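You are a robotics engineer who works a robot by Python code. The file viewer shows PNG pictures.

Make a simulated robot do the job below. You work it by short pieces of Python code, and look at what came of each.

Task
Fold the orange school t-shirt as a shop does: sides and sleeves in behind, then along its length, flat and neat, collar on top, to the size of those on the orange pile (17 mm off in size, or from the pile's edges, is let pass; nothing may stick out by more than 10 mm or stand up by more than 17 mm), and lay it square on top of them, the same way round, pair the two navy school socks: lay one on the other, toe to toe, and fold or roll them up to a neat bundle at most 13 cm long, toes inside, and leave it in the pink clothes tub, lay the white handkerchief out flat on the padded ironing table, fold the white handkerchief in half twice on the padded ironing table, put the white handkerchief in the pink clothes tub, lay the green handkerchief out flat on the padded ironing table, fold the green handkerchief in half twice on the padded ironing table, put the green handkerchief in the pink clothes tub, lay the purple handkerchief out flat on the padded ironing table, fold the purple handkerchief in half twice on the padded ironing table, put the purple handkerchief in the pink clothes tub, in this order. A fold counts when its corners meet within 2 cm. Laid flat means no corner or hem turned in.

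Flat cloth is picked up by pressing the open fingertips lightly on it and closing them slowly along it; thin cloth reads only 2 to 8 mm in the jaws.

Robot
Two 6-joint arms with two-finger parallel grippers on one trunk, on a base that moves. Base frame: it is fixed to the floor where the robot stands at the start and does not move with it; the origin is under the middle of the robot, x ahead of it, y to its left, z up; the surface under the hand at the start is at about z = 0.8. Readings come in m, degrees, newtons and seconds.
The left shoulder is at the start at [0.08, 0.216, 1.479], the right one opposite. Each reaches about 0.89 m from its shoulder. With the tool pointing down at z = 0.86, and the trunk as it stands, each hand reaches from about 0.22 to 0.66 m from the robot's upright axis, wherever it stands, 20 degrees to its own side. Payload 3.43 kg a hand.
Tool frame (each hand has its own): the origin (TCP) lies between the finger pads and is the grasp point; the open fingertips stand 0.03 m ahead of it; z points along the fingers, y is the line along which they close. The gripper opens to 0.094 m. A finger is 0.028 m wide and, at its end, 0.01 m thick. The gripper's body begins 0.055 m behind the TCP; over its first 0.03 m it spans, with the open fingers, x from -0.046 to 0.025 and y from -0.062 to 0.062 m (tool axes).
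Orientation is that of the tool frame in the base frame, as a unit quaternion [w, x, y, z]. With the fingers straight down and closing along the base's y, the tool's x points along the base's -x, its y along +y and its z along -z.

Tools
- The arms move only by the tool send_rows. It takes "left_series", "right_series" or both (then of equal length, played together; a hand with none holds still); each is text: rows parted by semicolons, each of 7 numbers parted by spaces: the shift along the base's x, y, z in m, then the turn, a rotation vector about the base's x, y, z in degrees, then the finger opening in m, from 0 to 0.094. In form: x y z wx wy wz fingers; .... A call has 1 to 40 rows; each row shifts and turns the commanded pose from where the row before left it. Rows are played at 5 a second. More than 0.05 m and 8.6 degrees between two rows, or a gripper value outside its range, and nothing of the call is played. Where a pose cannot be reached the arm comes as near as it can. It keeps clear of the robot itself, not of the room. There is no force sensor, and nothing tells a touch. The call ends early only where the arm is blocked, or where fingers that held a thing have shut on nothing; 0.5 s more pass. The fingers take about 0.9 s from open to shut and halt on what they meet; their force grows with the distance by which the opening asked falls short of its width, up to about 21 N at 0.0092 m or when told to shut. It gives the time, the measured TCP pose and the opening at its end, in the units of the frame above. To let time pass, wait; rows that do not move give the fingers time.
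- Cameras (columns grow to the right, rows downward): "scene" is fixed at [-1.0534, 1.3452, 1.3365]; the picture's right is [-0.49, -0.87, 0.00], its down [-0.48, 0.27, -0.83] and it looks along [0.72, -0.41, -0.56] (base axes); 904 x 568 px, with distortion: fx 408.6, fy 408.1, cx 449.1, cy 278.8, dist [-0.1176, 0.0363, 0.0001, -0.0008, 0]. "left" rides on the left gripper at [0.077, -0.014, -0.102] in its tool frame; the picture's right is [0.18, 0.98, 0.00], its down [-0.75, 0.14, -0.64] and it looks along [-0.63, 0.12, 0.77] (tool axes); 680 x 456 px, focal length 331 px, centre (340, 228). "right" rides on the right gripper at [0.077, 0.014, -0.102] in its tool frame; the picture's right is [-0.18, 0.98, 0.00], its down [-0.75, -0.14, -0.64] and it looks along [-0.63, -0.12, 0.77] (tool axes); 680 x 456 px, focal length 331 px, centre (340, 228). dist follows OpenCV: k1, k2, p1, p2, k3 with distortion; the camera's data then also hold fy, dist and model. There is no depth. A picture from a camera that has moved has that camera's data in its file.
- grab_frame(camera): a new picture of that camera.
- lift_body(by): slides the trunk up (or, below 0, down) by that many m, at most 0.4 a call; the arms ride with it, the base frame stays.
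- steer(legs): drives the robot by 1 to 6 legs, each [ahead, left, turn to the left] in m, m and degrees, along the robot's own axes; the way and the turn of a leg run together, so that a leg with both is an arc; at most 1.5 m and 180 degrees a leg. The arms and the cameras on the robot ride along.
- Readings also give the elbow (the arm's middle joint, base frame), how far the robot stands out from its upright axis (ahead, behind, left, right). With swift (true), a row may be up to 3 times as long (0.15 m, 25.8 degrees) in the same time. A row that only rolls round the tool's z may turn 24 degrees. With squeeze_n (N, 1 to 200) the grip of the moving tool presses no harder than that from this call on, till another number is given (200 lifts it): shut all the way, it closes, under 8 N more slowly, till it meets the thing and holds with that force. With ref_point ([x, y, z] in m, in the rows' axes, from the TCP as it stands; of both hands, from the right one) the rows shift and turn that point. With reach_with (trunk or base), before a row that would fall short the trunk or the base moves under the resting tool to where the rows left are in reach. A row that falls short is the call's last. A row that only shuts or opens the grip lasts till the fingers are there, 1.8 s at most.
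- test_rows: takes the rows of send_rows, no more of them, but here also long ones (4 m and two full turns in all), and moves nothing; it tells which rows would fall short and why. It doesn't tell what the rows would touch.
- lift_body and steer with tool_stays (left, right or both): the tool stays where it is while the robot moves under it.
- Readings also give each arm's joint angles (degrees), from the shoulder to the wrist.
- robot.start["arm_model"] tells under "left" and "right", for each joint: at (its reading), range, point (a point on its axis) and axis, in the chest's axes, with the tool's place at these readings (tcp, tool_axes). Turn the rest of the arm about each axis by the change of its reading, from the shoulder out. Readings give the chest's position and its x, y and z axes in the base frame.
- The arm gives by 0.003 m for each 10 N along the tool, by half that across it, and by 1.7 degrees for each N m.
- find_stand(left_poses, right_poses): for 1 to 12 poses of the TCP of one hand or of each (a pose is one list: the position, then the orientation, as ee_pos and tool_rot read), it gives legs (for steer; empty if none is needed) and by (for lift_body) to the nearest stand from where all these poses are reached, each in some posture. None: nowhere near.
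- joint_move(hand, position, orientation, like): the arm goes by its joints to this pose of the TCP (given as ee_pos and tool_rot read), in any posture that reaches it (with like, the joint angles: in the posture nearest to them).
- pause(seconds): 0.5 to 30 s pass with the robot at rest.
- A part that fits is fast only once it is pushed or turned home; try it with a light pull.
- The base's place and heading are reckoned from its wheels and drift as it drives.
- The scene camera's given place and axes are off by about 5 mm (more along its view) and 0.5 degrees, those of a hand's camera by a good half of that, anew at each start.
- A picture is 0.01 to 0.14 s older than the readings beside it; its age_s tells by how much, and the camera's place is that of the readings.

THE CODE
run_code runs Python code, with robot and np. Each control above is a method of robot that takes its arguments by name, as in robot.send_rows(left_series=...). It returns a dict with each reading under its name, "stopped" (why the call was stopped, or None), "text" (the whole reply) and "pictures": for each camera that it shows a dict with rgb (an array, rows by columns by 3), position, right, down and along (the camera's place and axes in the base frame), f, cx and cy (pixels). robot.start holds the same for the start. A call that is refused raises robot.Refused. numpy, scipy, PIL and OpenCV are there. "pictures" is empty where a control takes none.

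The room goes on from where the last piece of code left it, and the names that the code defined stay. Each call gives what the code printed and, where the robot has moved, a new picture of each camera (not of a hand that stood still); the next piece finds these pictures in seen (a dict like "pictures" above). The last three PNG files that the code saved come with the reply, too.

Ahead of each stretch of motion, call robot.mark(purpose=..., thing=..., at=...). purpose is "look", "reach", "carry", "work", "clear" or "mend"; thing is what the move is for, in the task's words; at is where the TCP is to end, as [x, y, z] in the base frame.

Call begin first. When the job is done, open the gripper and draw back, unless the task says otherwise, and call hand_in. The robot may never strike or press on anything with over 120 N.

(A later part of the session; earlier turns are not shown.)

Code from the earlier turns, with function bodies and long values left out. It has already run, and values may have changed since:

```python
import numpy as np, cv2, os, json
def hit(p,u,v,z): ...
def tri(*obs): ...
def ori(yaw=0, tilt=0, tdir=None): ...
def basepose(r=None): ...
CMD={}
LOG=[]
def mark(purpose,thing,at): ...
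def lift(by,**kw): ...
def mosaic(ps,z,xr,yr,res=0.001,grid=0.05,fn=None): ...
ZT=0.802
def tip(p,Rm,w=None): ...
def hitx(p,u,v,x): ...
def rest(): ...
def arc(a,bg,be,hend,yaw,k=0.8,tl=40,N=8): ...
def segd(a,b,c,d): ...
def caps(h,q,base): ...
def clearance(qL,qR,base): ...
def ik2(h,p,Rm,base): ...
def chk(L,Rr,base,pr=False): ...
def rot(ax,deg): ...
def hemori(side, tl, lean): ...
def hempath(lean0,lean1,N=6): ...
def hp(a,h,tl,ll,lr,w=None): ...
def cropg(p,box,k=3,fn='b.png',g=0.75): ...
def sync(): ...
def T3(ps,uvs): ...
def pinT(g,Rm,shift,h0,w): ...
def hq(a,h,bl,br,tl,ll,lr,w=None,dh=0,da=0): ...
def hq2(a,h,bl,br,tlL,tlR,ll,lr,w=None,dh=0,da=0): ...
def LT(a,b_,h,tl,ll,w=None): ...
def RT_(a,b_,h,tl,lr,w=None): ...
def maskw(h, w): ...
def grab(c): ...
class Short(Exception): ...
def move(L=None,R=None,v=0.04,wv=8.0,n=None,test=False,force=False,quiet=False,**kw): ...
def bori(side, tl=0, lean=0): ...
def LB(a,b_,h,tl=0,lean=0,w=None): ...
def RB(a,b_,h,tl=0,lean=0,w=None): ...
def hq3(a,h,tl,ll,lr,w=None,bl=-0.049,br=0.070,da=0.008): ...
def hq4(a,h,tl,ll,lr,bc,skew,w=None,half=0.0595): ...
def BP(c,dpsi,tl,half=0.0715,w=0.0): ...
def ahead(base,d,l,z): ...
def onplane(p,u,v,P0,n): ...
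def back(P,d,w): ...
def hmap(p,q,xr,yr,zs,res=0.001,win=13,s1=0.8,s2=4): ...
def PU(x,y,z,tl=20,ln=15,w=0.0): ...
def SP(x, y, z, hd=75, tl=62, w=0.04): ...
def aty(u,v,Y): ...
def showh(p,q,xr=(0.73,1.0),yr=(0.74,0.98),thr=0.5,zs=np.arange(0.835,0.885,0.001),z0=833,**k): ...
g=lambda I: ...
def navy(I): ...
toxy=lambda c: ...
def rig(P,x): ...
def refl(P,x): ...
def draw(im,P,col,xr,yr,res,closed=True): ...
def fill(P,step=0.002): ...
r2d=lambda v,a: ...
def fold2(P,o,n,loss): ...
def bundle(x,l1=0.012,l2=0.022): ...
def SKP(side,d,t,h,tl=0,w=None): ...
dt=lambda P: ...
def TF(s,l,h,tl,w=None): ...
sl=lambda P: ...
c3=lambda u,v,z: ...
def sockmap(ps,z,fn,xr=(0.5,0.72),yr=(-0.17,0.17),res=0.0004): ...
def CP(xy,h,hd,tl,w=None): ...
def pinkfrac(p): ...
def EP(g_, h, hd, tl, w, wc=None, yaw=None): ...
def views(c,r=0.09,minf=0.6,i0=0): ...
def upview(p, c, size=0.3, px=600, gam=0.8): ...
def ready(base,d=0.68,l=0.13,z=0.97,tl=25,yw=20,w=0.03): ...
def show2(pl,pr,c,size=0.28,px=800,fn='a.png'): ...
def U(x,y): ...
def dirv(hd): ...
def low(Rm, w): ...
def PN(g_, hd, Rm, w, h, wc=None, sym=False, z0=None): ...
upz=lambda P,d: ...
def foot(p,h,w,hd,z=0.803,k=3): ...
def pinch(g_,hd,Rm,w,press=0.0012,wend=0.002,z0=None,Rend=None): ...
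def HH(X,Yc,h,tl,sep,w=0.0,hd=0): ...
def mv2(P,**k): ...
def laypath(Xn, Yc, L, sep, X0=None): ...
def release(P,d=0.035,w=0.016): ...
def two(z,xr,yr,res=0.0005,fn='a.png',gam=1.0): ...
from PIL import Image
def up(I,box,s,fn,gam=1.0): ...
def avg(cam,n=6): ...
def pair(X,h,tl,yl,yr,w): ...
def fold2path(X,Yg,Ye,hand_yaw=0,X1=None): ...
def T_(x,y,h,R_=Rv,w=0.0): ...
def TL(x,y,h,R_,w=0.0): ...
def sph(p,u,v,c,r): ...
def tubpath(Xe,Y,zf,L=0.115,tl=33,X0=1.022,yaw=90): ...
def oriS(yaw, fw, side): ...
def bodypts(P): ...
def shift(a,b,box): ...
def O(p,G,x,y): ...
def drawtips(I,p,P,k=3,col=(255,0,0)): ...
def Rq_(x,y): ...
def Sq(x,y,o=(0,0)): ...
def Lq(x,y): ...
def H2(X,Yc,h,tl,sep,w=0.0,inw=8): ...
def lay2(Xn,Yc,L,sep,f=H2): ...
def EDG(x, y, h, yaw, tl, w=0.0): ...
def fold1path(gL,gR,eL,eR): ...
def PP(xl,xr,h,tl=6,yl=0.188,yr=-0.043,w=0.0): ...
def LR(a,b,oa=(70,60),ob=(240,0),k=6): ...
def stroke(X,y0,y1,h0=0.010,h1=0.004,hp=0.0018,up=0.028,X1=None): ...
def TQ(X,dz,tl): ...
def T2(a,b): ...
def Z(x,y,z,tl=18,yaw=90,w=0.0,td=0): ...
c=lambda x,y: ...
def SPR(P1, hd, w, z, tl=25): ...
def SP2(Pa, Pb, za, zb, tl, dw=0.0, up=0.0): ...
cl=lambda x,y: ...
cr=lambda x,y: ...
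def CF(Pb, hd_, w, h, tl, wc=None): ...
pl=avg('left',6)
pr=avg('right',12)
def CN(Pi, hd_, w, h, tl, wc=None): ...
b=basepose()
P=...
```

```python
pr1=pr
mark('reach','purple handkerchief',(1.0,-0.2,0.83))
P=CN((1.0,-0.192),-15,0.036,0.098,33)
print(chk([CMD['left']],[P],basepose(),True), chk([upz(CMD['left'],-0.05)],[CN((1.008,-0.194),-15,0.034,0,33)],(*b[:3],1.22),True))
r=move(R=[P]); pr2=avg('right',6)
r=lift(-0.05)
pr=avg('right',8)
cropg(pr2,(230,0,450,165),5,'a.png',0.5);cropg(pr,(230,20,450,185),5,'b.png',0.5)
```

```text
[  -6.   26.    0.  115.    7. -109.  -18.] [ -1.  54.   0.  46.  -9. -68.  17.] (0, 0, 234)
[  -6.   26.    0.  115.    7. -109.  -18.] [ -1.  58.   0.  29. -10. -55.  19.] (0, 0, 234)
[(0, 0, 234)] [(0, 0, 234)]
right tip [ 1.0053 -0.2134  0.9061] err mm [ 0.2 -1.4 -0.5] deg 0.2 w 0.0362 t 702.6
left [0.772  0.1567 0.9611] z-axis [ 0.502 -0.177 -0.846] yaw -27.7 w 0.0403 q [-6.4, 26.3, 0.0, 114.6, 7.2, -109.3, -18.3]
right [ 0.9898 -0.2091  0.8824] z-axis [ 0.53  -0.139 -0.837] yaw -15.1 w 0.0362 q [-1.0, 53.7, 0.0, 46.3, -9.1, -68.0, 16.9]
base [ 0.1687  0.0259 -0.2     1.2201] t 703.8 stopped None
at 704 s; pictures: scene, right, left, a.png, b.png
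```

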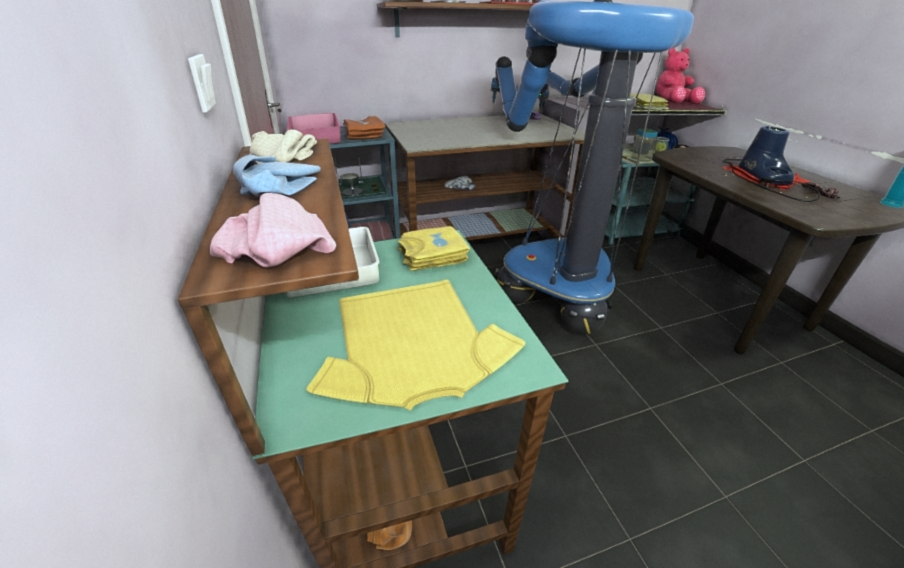

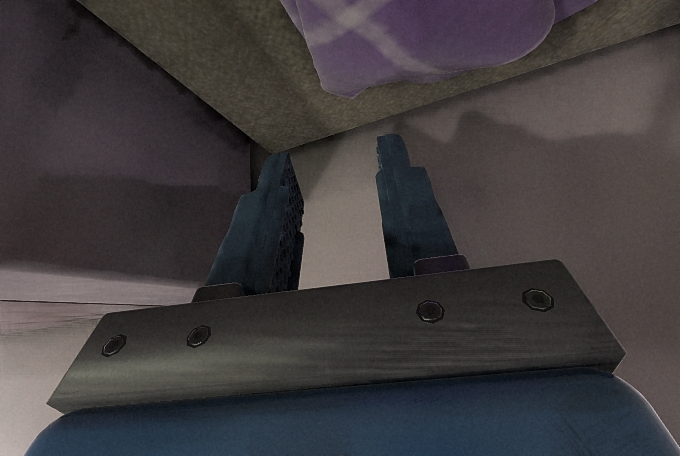

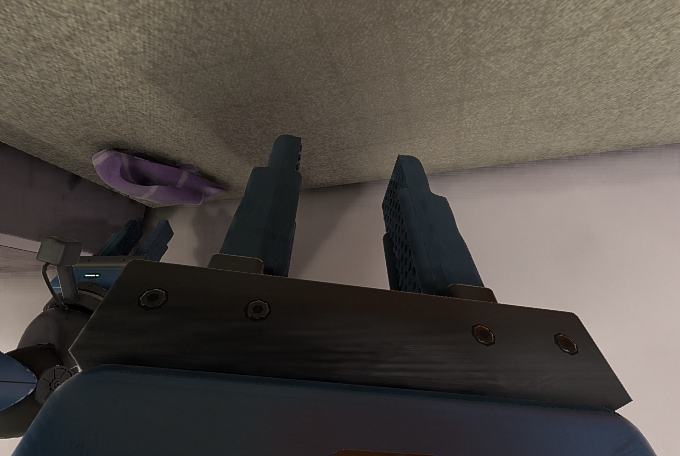

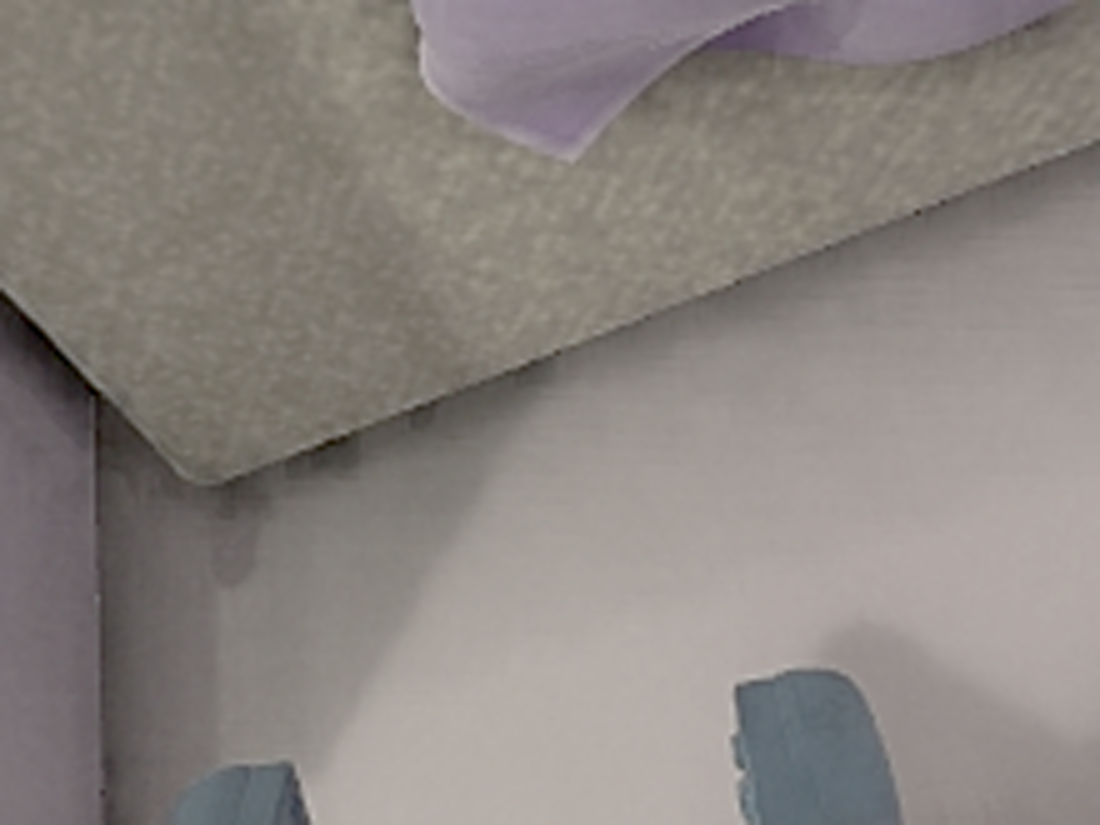

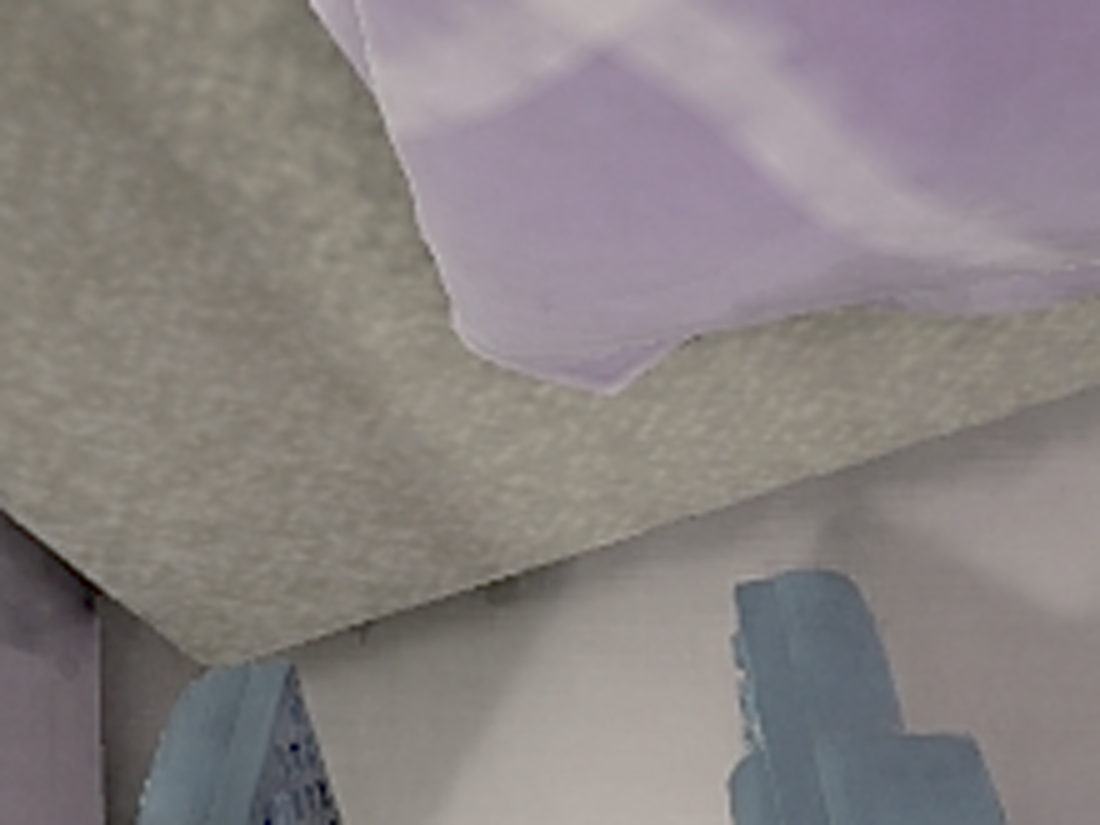

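```python
c1=lambda x,y:(pr1,160+x/8-0.44,y/8-0.44); c2=lambda x,y:(pr2,230+x/5-0.4,y/5-0.4); c3=lambda x,y:(pr,230+x/5-0.4,20+y/5-0.4)
print('tip',tri(c1(580,748),c2(572,160),c3(610,391)))
print('side bend',tri(c1(362,625),c2(425,85),c3(462,340)))
print('cross',tri(c1(360,155),c3(605,48)))
print('far hem stripe',tri(c1(1080,635),c3(1040,265)))
print('far hem',tri(c1(760,645),c2(705,42)))
```

```text
tip (array([ 1.027 , -0.2098,  0.8018]), [array([ 0.8, -1.4]), array([-0.9,  0.5]), array([0.2, 1.3])])
side bend (array([ 1.0086, -0.2195,  0.8041]), [array([ 0.4, -2.1]), array([0.1, 1.3]), array([-0.4,  1.4])])
cross (array([ 0.9539, -0.1854,  0.8385]), [array([ 0.9, -1.9]), array([-1.2,  3.1])])
far hem stripe (array([ 1.0174, -0.1632,  0.8129]), [array([-0.1,  0.2]), array([ 0.2, -0.3])])
far hem (array([ 1.0144, -0.1887,  0.8096]), [array([-0.2, -0.7]), array([0.3, 0.8])])
at 704 s; pictures: none, as the robot has not moved
```

```python
Pi=(1.011,-0.191)
W=[CN(Pi,-15,0.038,0.014,33),CN(Pi,-15,0.038,-0.0015,33),CN(Pi,-15,0.002,-0.0015,33,0.0),(None,None,0.0)]
r=move(R=W,n=[2,2,8,1])
pr=avg('right',3); cropg(pr,(230,40,450,205),5,'b.png',0.5)
pl=avg('left',3); cropg(pl,(80,125,260,230),7,'a.png',0.55)
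```

```text
right tip [ 1.0206 -0.1968  0.8096] err mm [ 0.1 -2.2  2.5] deg 0.3 w 0.0021 t 706.4
at 707 s; pictures: scene, right, b.png, a.png
```

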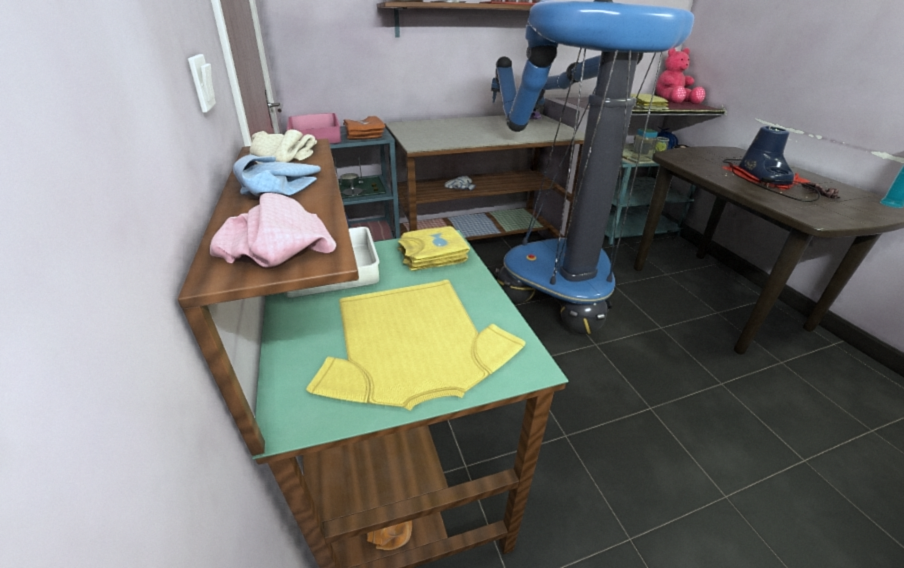

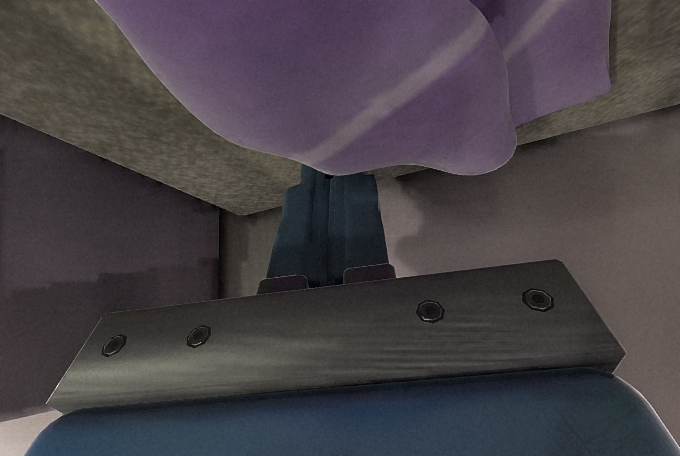

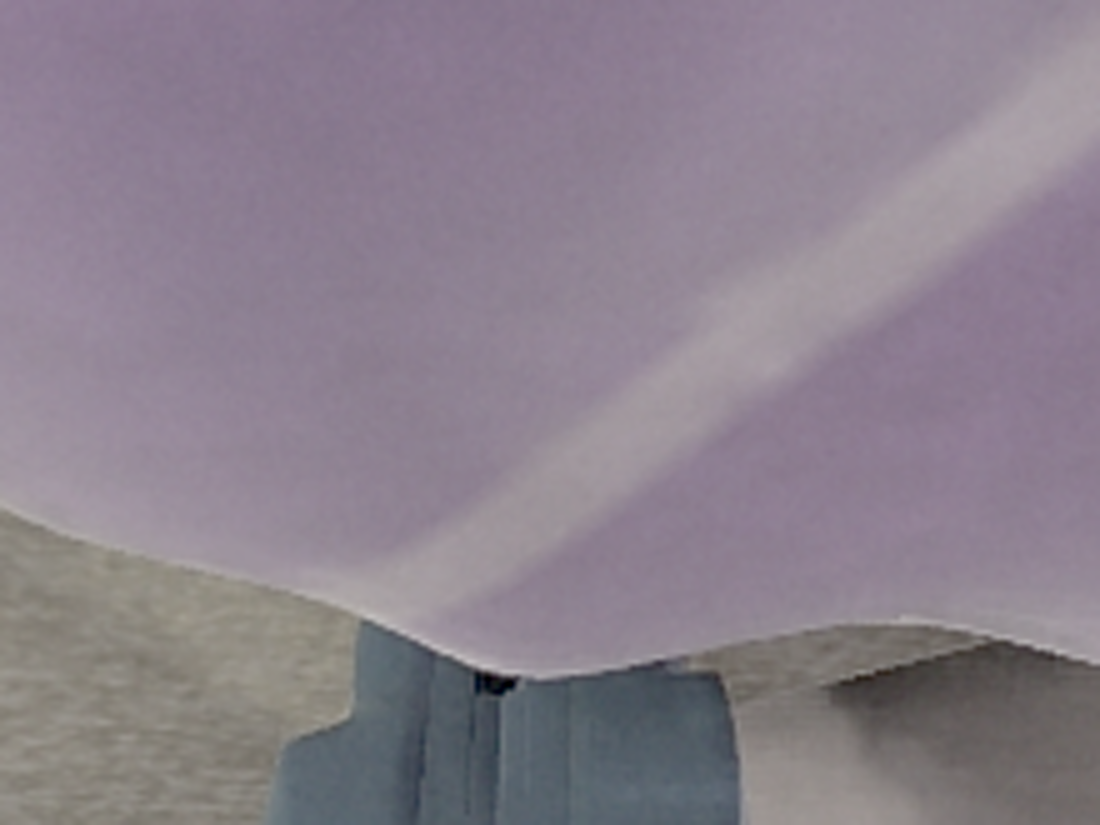

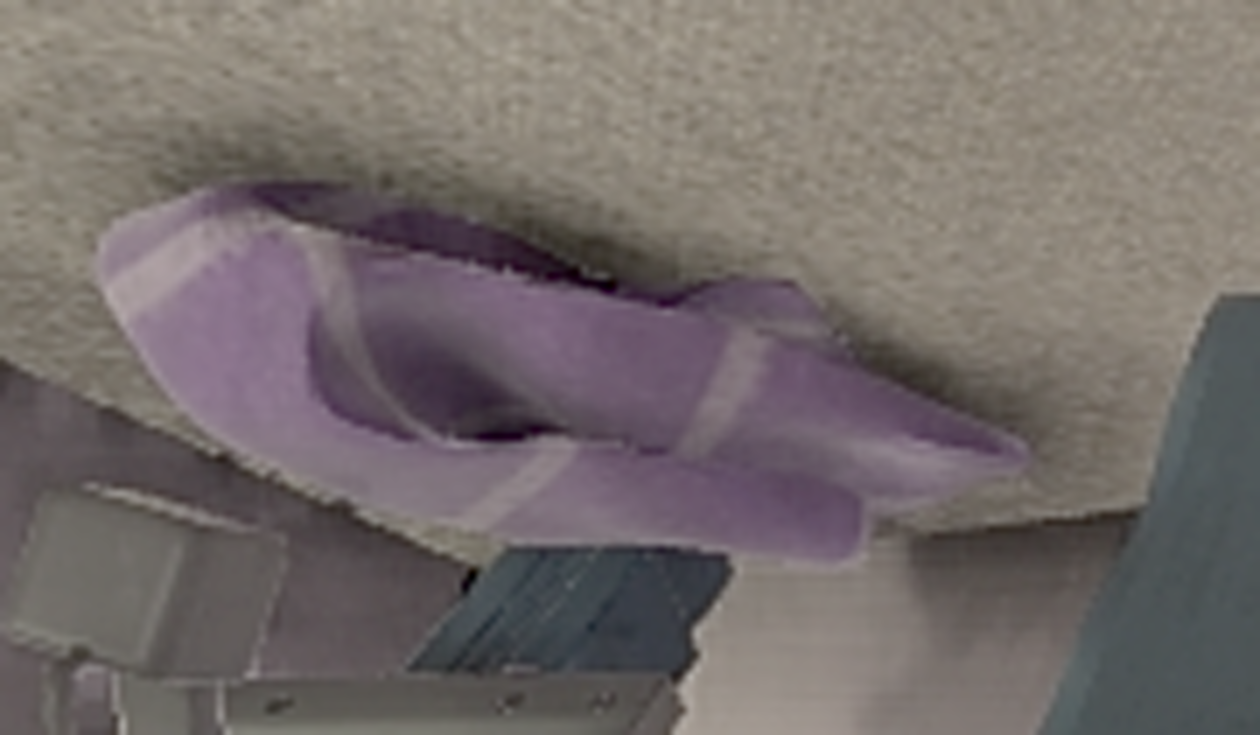

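```python
b=basepose()
WR=[tip((1.012,-0.19,0.85),ori(-15,33,-15),0.0),tip((0.95,-0.14,0.94),ori(-15,34,-8),0.0),tip((0.85,-0.06,1.0),ori(-15,38,0),0.0),tip((0.78,0.0,1.02),ori(-15,42,0),0.0)]
for PLv in [tip((0.66,0.22,0.96),ori(-45,70,-45),0.04),tip((0.66,0.20,0.96),ori(-55,70,-55),0.04),tip((0.64,0.2,0.96),ori(-40,60,-40),0.04)]:
    print(chk([PLv],[WR[-1]],(*b[:3],1.22),True), chk([PLv],[upz(WR[-1],0.19)],(*b[:3],1.41),True))
print(chk([CMD['left']]*4,WR,b,True))
am=robot.start['arm_model']; print([j['range'] for j in am['right']['joints']] if 'joints' in am['right'] else am['right'].keys())
```

```text
[ 28.  -2.   0. 133.  64. -91. -46.] [ -27.   33.    0.  116.  -19. -110.   29.] (0, 0, 191)
[ 28. -11.   0. 106.  68. -76. -79.] [ -27.   33.    0.  116.  -19. -110.   29.] (0, 0, 279)
[(0, 0, 191)] [(0, 0, 279)]
[ 27.   3.   0. 128.  69. -97. -49.] [ -27.   33.    0.  116.  -19. -110.   29.] (0, 0, 175)
[ 27.  -6.   0. 102.  69. -84. -82.] [ -27.   33.    0.  116.  -19. -110.   29.] (0, 0, 280)
[(0, 0, 175)] [(0, 0, 280)]
[ 21.  -3.   0. 143.  50. -97. -34.] [ -27.   33.    0.  116.  -19. -110.   29.] (0, 0, 163)
[ 21. -16.   0. 118.  53. -72. -65.] [ -27.   33.    0.  116.  -19. -110.   29.] (0, 0, 254)
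[(0, 0, 163)] [(0, 0, 254)]
[  -6.   26.    0.  115.    7. -109.  -18.] [ -3.  57.   0.  39. -11. -64.  20.] (0, 0, 216)
[  -6.   26.    0.  115.    7. -109.  -18.] [ -7.  47.   0.  75.  -8. -89.  20.] (0, 0, 191)
[  -6.   26.    0.  115.    7. -109.  -18.] [ -16.   38.    0.  104.  -10. -105.   25.] (0, 0, 112)
[  -6.   26.    0.  115.    7. -109.  -18.] [ -27.   33.    0.  116.  -19. -110.   29.] (0, 0, 53)
[(0, 0, 216), (0, 0, 191), (0, 0, 112), (0, 0, 53)]
dict_keys(['at', 'range', 'point', 'axis', 'slides', 'tcp', 'tool_axes'])
at 707 s; pictures: none, as the robot has not moved
```

```python
PLv=tip((0.72,0.25,0.95),ori(-55,42,-45),0.04)
print(chk([PLv],[WR[-1]],b,True), chk([PLv],[upz(WR[-1],0.19)],(*b[:3],1.41),True))
mark('carry','purple handkerchief',(0.78,0.0,1.2))
r=move(R=WR,L=[CMD['left'],tip((0.765,0.18,0.94),ori(-38,35,-28),0.04),tip((0.74,0.22,0.945),ori(-47,39,-37),0.04),PLv],v=0.03)
pl=avg('left',1); pr=avg('right',1); cropg(pl,(0,0,680,456),1.8,'a.png',0.6)
```

```text
[  19.   20.    0.  123.   41. -115.  -46.] [ -27.   33.    0.  116.  -19. -110.   29.] (0, 0, 186)
[ 19.   5.   0. 105.  37. -88. -67.] [ -27.   33.    0.  116.  -19. -110.   29.] (0, 0, 272)
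[(0, 0, 186)] [(0, 0, 272)]
left tip [0.7204 0.249  0.9503] err mm [ 0.3 -0.9  0.2] deg 0.2 w 0.0403 t 710.3
right tip [ 0.7789 -0.0004  1.0185] err mm [-1.1 -0.5 -1.5] deg 0.1 w 0.0021 t 710.3
at 710 s; pictures: scene, right, left, a.png
```

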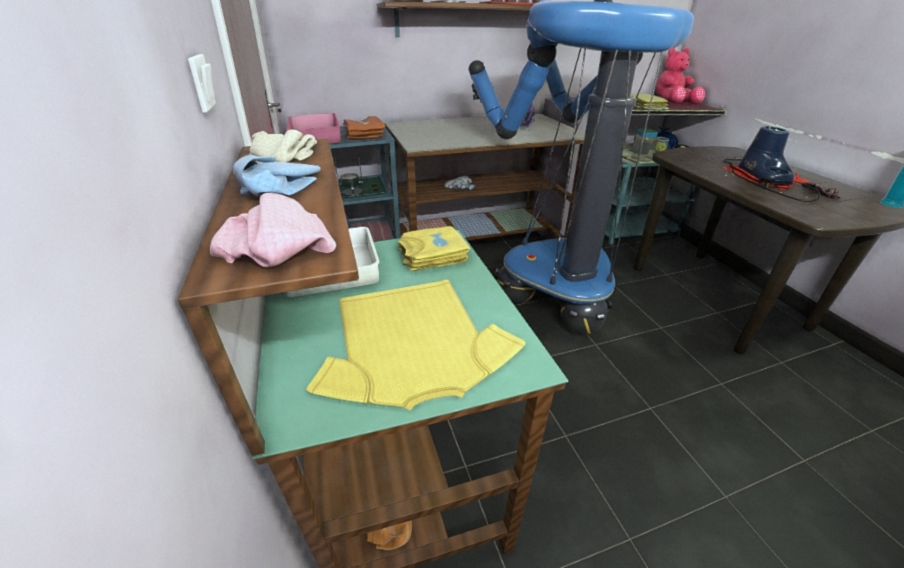

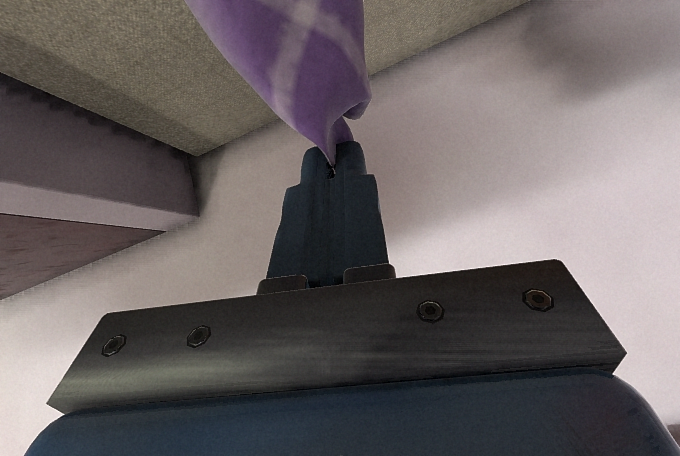

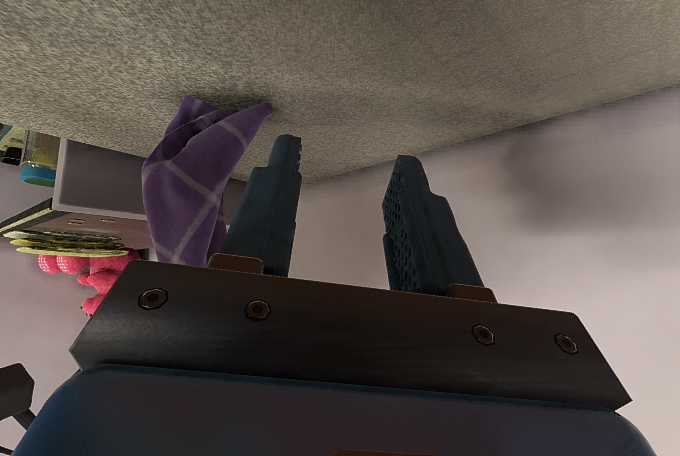

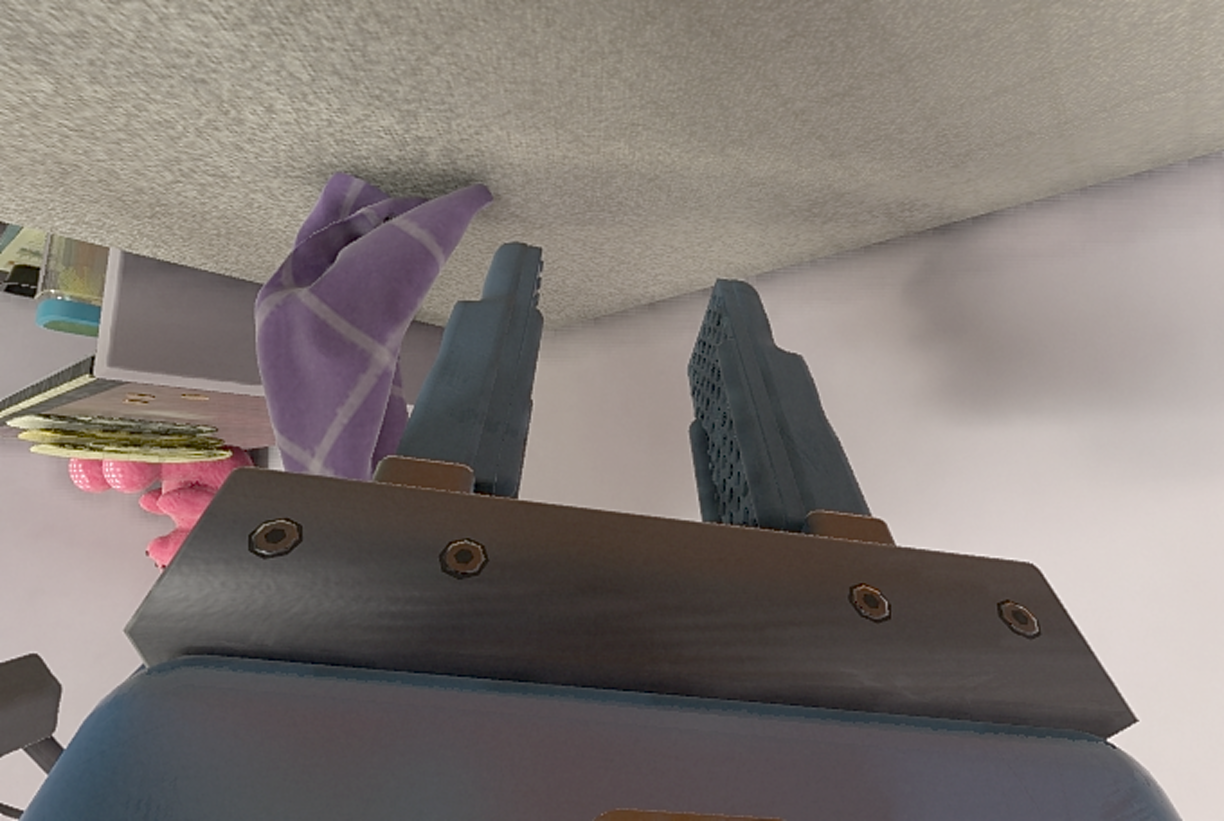

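```python
print(LOG[-1][:260])
r=lift(0.19,tool_stays='left')
CMD['right']=(CMD['right'][0],CMD['right'][1],0.0)
pl=grab('left'); pr=grab('right'); ps=avg('scene',2)
a,GA=upview(pl,(0.79,0.0,0.98),0.42,900,0.6); Image.fromarray(a).save('a.png'); cropg(ps,(480,30,580,140),8,'b.png',0.8)
```

```text
clock: 710.3
left_ee_pos: [0.7462, 0.1055, 0.9725]
left_tool_rot: [0.329, 0.517, 0.777, -0.145]
left_width: 0.0403
left_joint angles: [18.6, 20.0, 0.0, 123.2, 41.3, -114.5, -45.9]
left_elbow: [0.453, 0.199, 0.893]
right_ee_pos: [0.741, -0.1634, 1.0408]
right_t
left [0.7063 0.2638 0.9707] z-axis [ 0.473 -0.476 -0.741] yaw -52.4 w 0.0403 q [18.6, 4.9, 0.0, 104.7, 37.0, -88.1, -67.3]
right [ 0.759  -0.0002  1.2302] z-axis [ 0.669  0.001 -0.743] yaw -11.2 w 0.0021 q [-27.0, 33.1, 0.0, 117.1, -18.8, -110.3, 28.8]
base [ 0.1689  0.026  -0.2     1.4092] t 714.0 stopped None
at 714 s; pictures: scene, right, a.png, b.png
```

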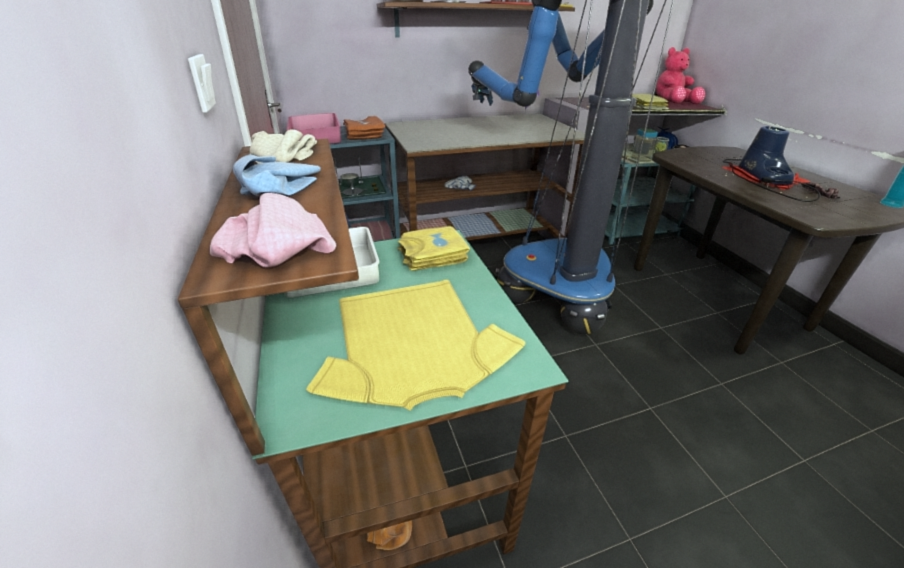

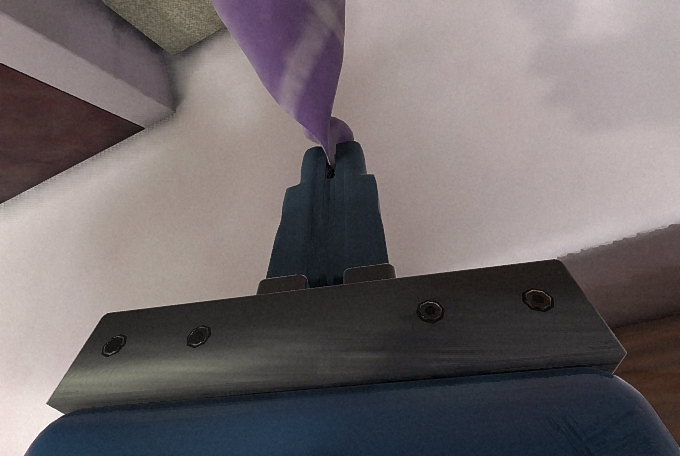

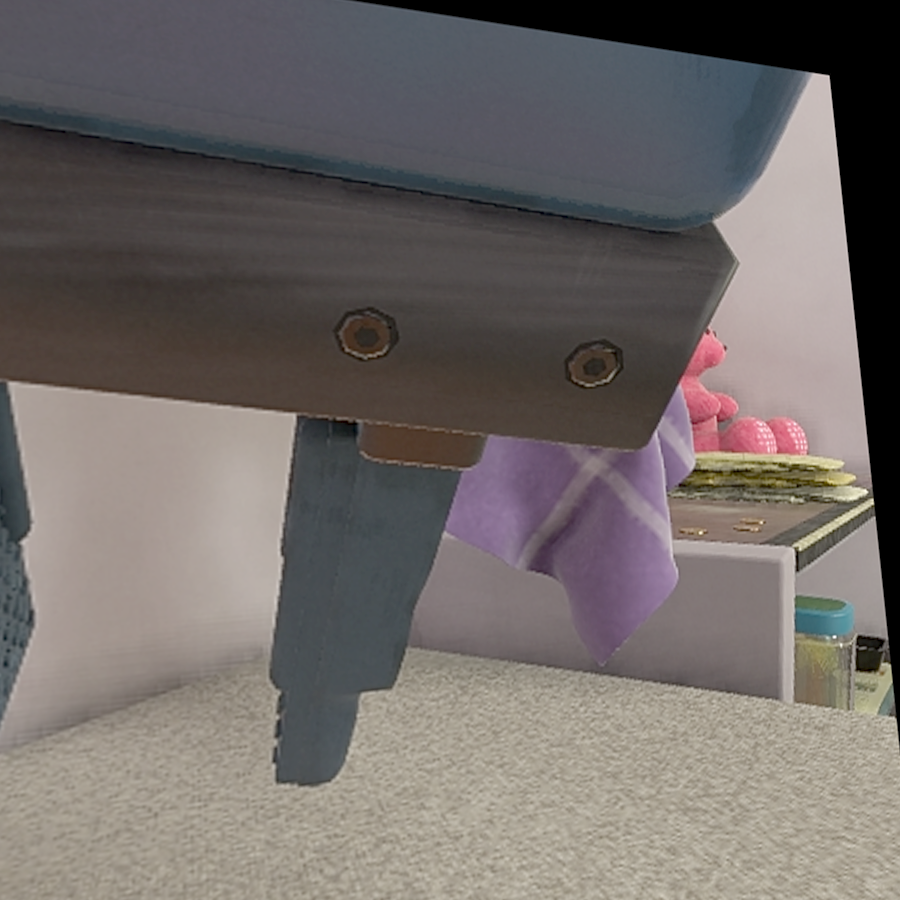

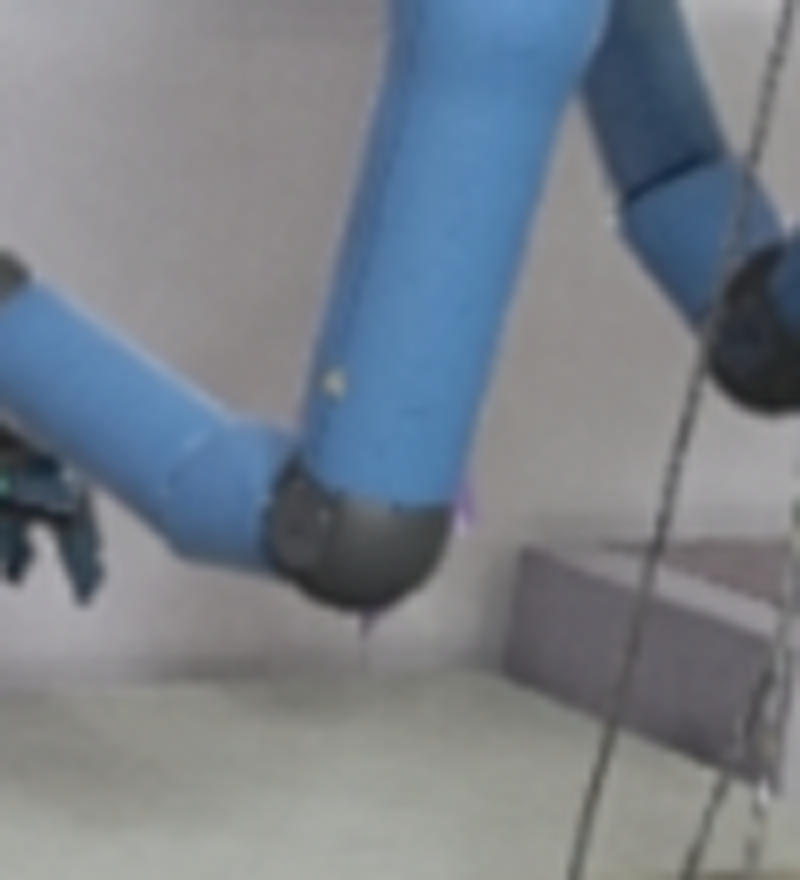

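```python
b=basepose()
P=tip((0.71,0.19,1.03),ori(-58,68,-58),0.045)
print(chk([P],[CMD['right']],b,True))
mark('reach','purple handkerchief',(0.78,0.05,0.97))
r=move(L=[P])
pl=avg('left',3); ps=avg('scene',3)
a,GA=upview(pl,(0.78,0.0,1.0),0.34,900,0.6); Image.fromarray(a).save('a.png'); cropg(ps,(480,30,580,140),8,'b.png',0.8)
```

```text
[ 21.   3.   0. 106.  66. -88. -68.] [ -27.   33.    0.  117.  -19. -110.   29.] (0, 0, 229)
[(0, 0, 229)]
left tip [0.7098 0.1898 1.0312] err mm [-0.3 -0.3  1.3] deg 0.2 w 0.0454 t 715.7
at 716 s; pictures: scene, left, a.png, b.png
```

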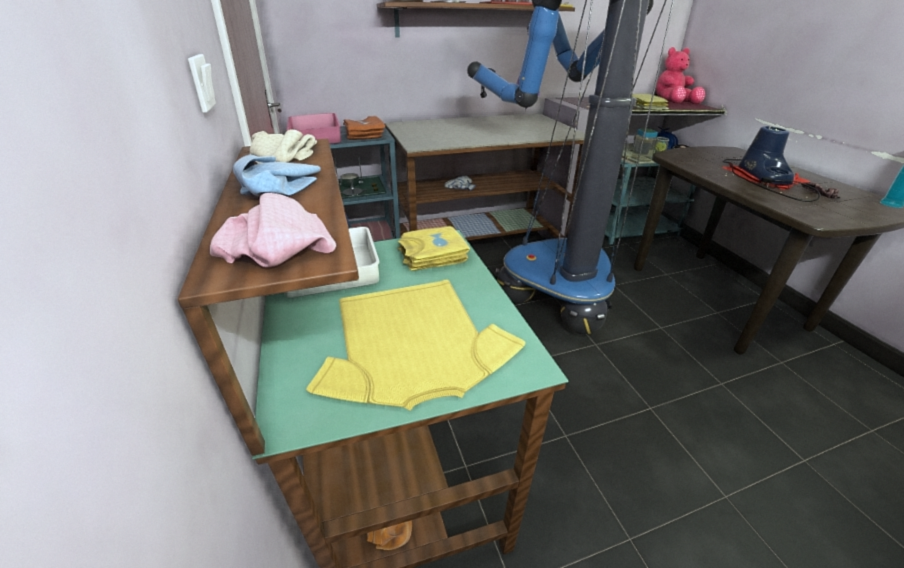

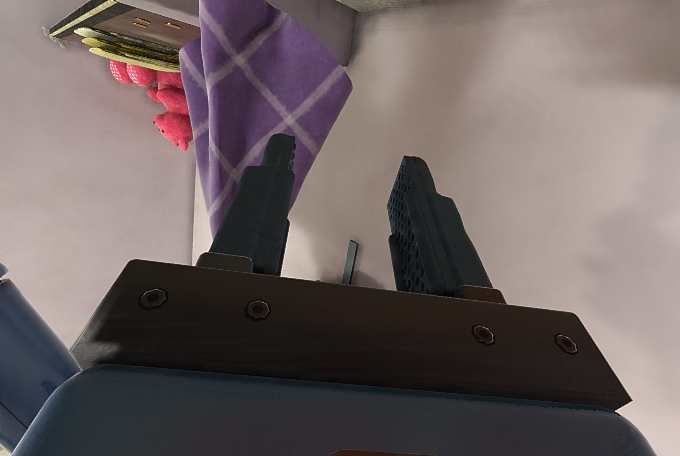

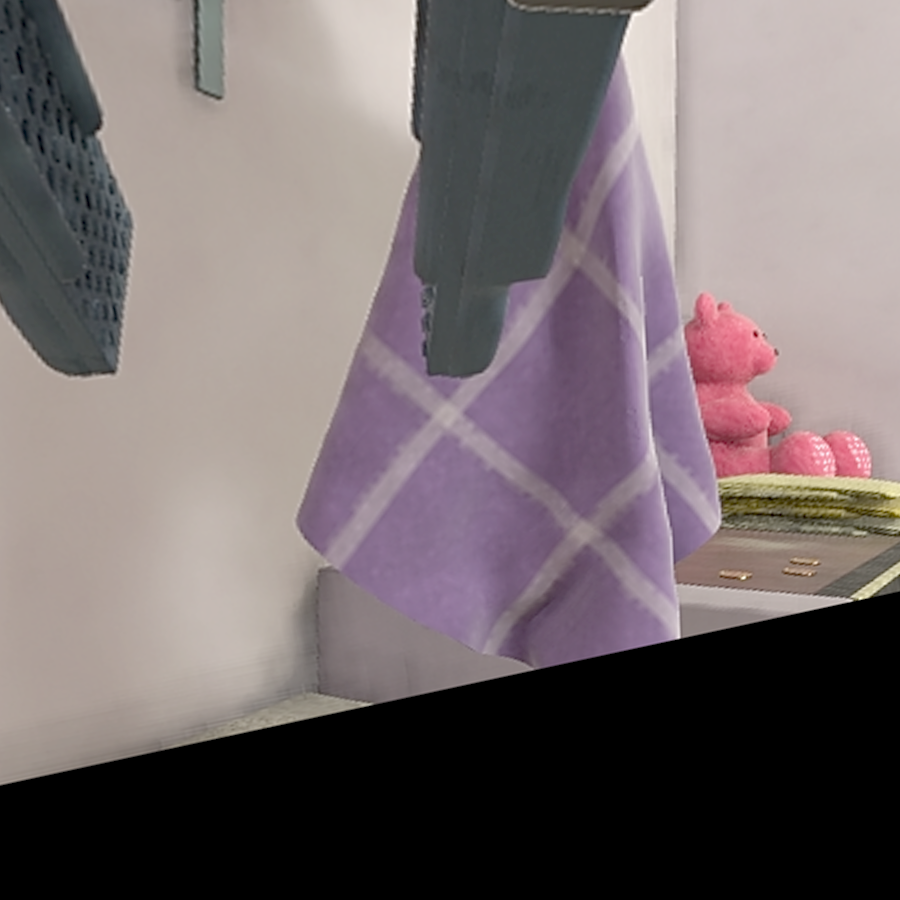

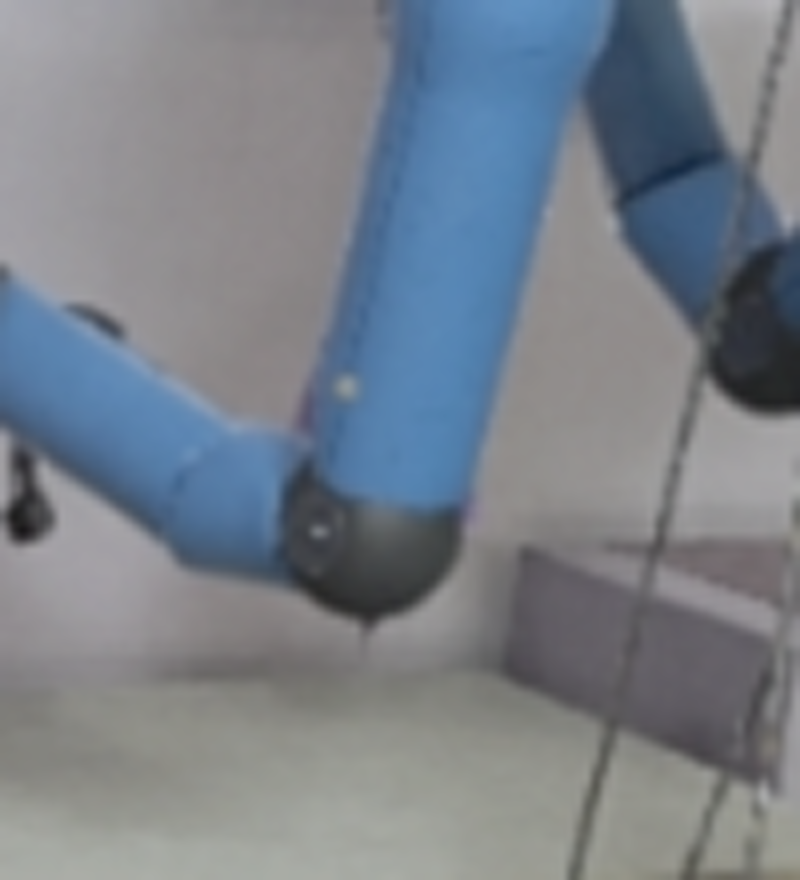

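```python
b=basepose()
for cz in (1.409,1.455):
  for P in [tip((0.80,0.18,1.175),ori(-129,30,-20),0.0),tip((0.80,0.18,1.175),ori(-129,22,-30),0.0),tip((0.80,0.18,1.175),ori(-140,34,-20),0.0)]:
    for PLw in [tip((0.63,0.11,1.0),ori(15,70,15),0.04)]:
        print(cz,chk([PLw],[P],(*b[:3],cz),True))
```

```text
[-48. -16.   0. 118. -63. -70.  69.] [ -43.   55.    0.   69.  -28. -107.  160.] (0, 0, 70)
1.409 [(0, 0, 70)]
[-48. -16.   0. 118. -63. -70.  69.] [ -41.   61.    0.   58.  -22. -111.  161.] (0, 0, 111)
1.409 [(0, 0, 111)]
[-48. -16.   0. 118. -63. -70.  69.] [ -46.   59.    0.   58.  -34. -104. -172.] (0, 46, 86)
1.409 [(0, 46, 86)]
[-48. -16.   0. 110. -66. -67.  77.] [ -43.   51.    0.   67.  -27. -102.  162.] (0, 0, 93)
1.455 [(0, 0, 93)]
[-48. -16.   0. 110. -66. -67.  77.] [ -41.   58.    0.   57.  -22. -106.  162.] (0, 0, 132)
1.455 [(0, 0, 132)]
[-48. -16.   0. 110. -66. -67.  77.] [ -46.   54.    0.   59.  -34.  -99. -172.] (0, 38, 102)
1.455 [(0, 38, 102)]
at 716 s; pictures: none, as the robot has not moved
```

```python
WR=[tip((0.79,0.07,1.2),ori(-70,32,-12),0.0),tip((0.80,0.18,1.185),ori(-129,23,-30),0.0)]
WL=[tip((0.645,0.19,1.015),ori(-22,69,-22),0.045),tip((0.615,0.12,1.0),ori(12,72,12),0.045)]
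print(chk(WL,WR,b,True))
r=move(L=WL,R=WR,wv=7)
pl=avg('left',3); ps=avg('scene',3); pr=grab('right')
a,GA=upview(pl,(0.80,0.18,0.98),0.34,900,0.6); Image.fromarray(a).save('a.png'); cropg(ps,(460,30,560,140),8,'b.png',0.8)
```

```text
[  9. -26.   0. 128.  43. -45. -45.] [ -34.   44.    0.   97.  -25. -115.   88.] (0, 1, 168)
[-49. -21.   0. 120. -65. -66.  71.] [ -42.   62.    0.   59.  -23. -111.  160.] (0, 0, 130)
[(0, 1, 168), (0, 0, 130)]
left tip [0.6146 0.1201 1.0019] err mm [-0.4 -0.   1.9] deg 0.4 w 0.0454 t 719.6
right tip [0.8011 0.1804 1.1858] err mm [1.  0.4 0.8] deg 0.3 w 0.0021 t 719.6
at 720 s; pictures: scene, right, left, a.png, b.png
```

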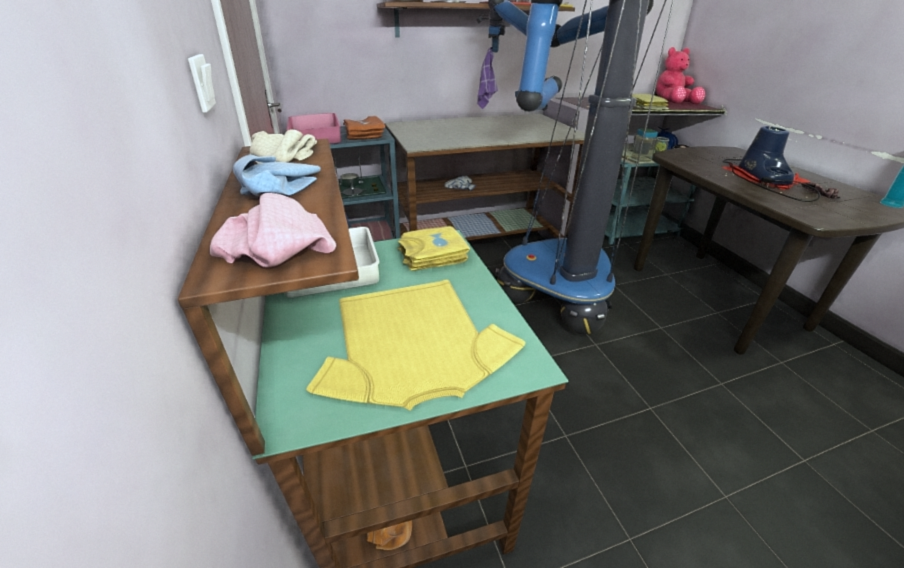

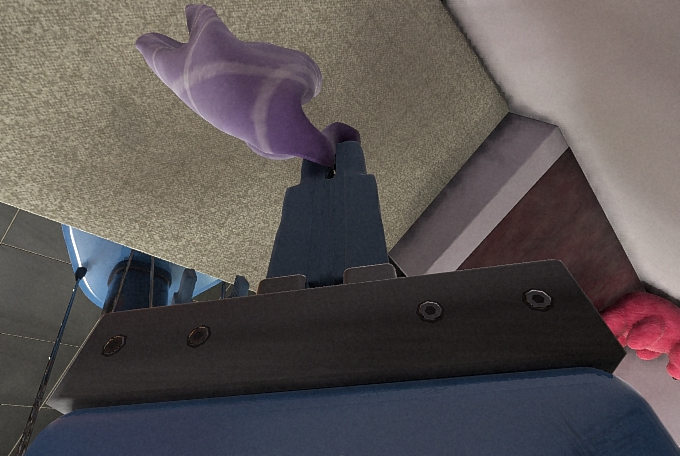

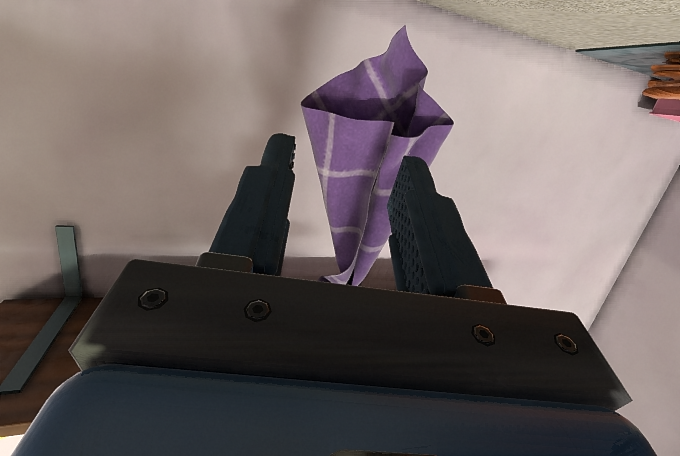

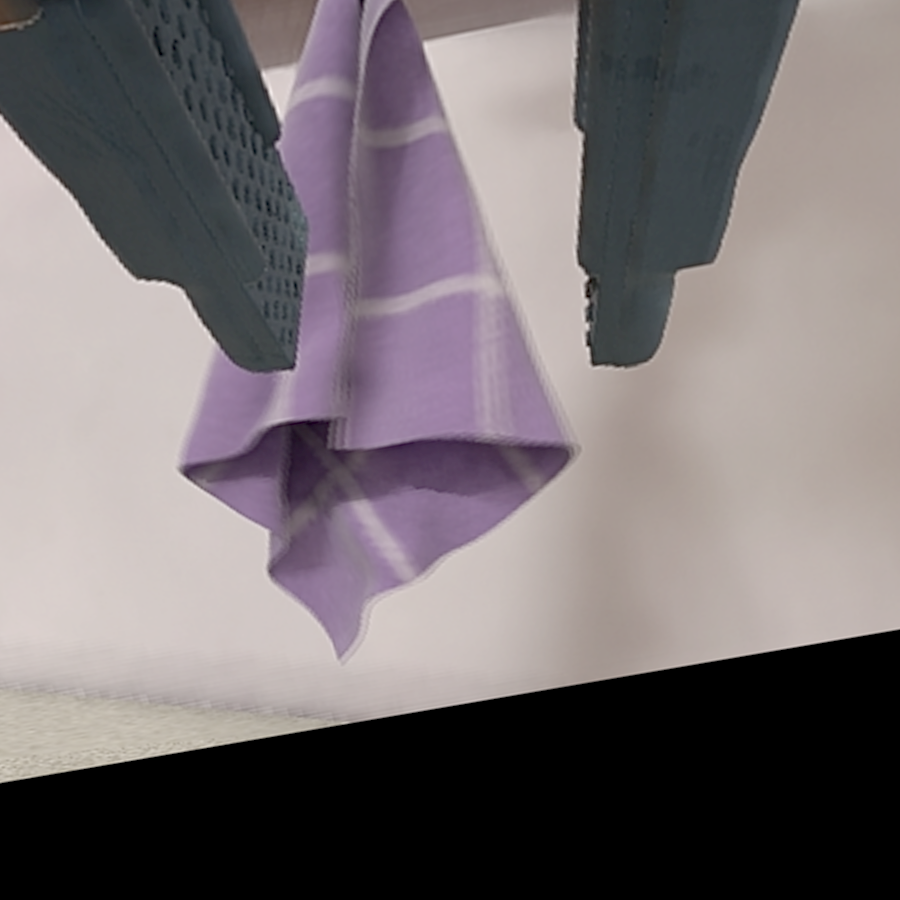

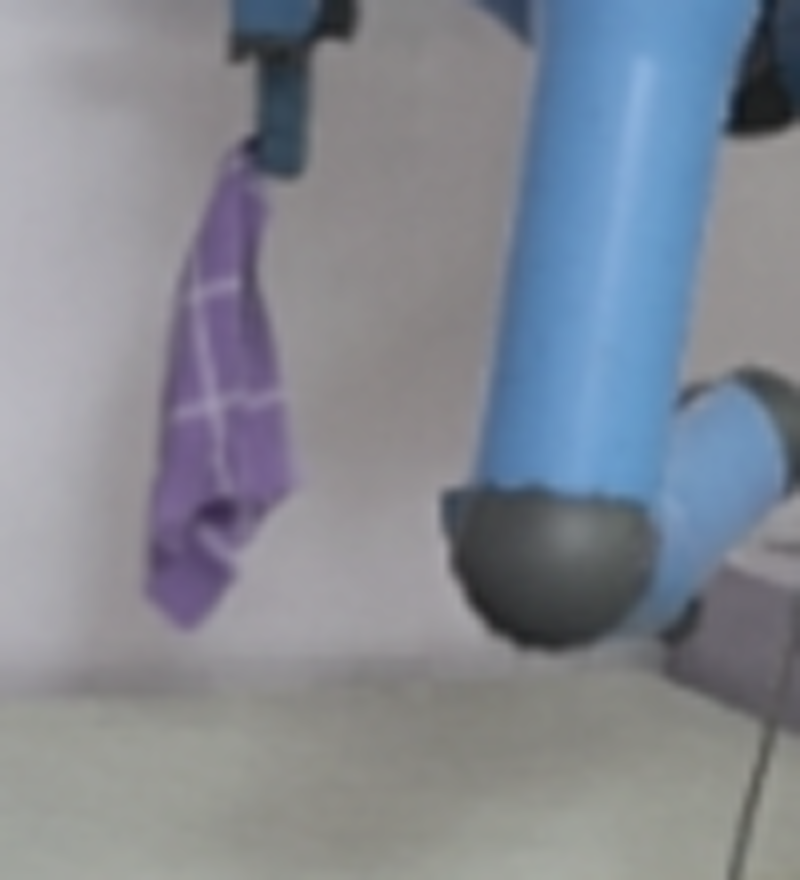

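```python
robot.pause(seconds=1.0)
fr=[grab('left') for _ in range(3)]
print([np.abs(fr[i]['rgb'][20:260,280:470].astype(float)-fr[0]['rgb'][20:260,280:470]).mean().round(2) for i in (1,2)])
pl=avg('left',4); ps=avg('scene',6); pr=avg('right',3)
cropg(pl,(285,15,475,290),4,'a.png',0.6); cropg(ps,(468,45,508,115),14,'b.png',0.8); cropg(pr,(120,0,380,180),4,'c.png',0.6)
```

```text
[np.float64(3.24), np.float64(1.57)]
at 725 s; pictures: scene, a.png, b.png, c.png
```

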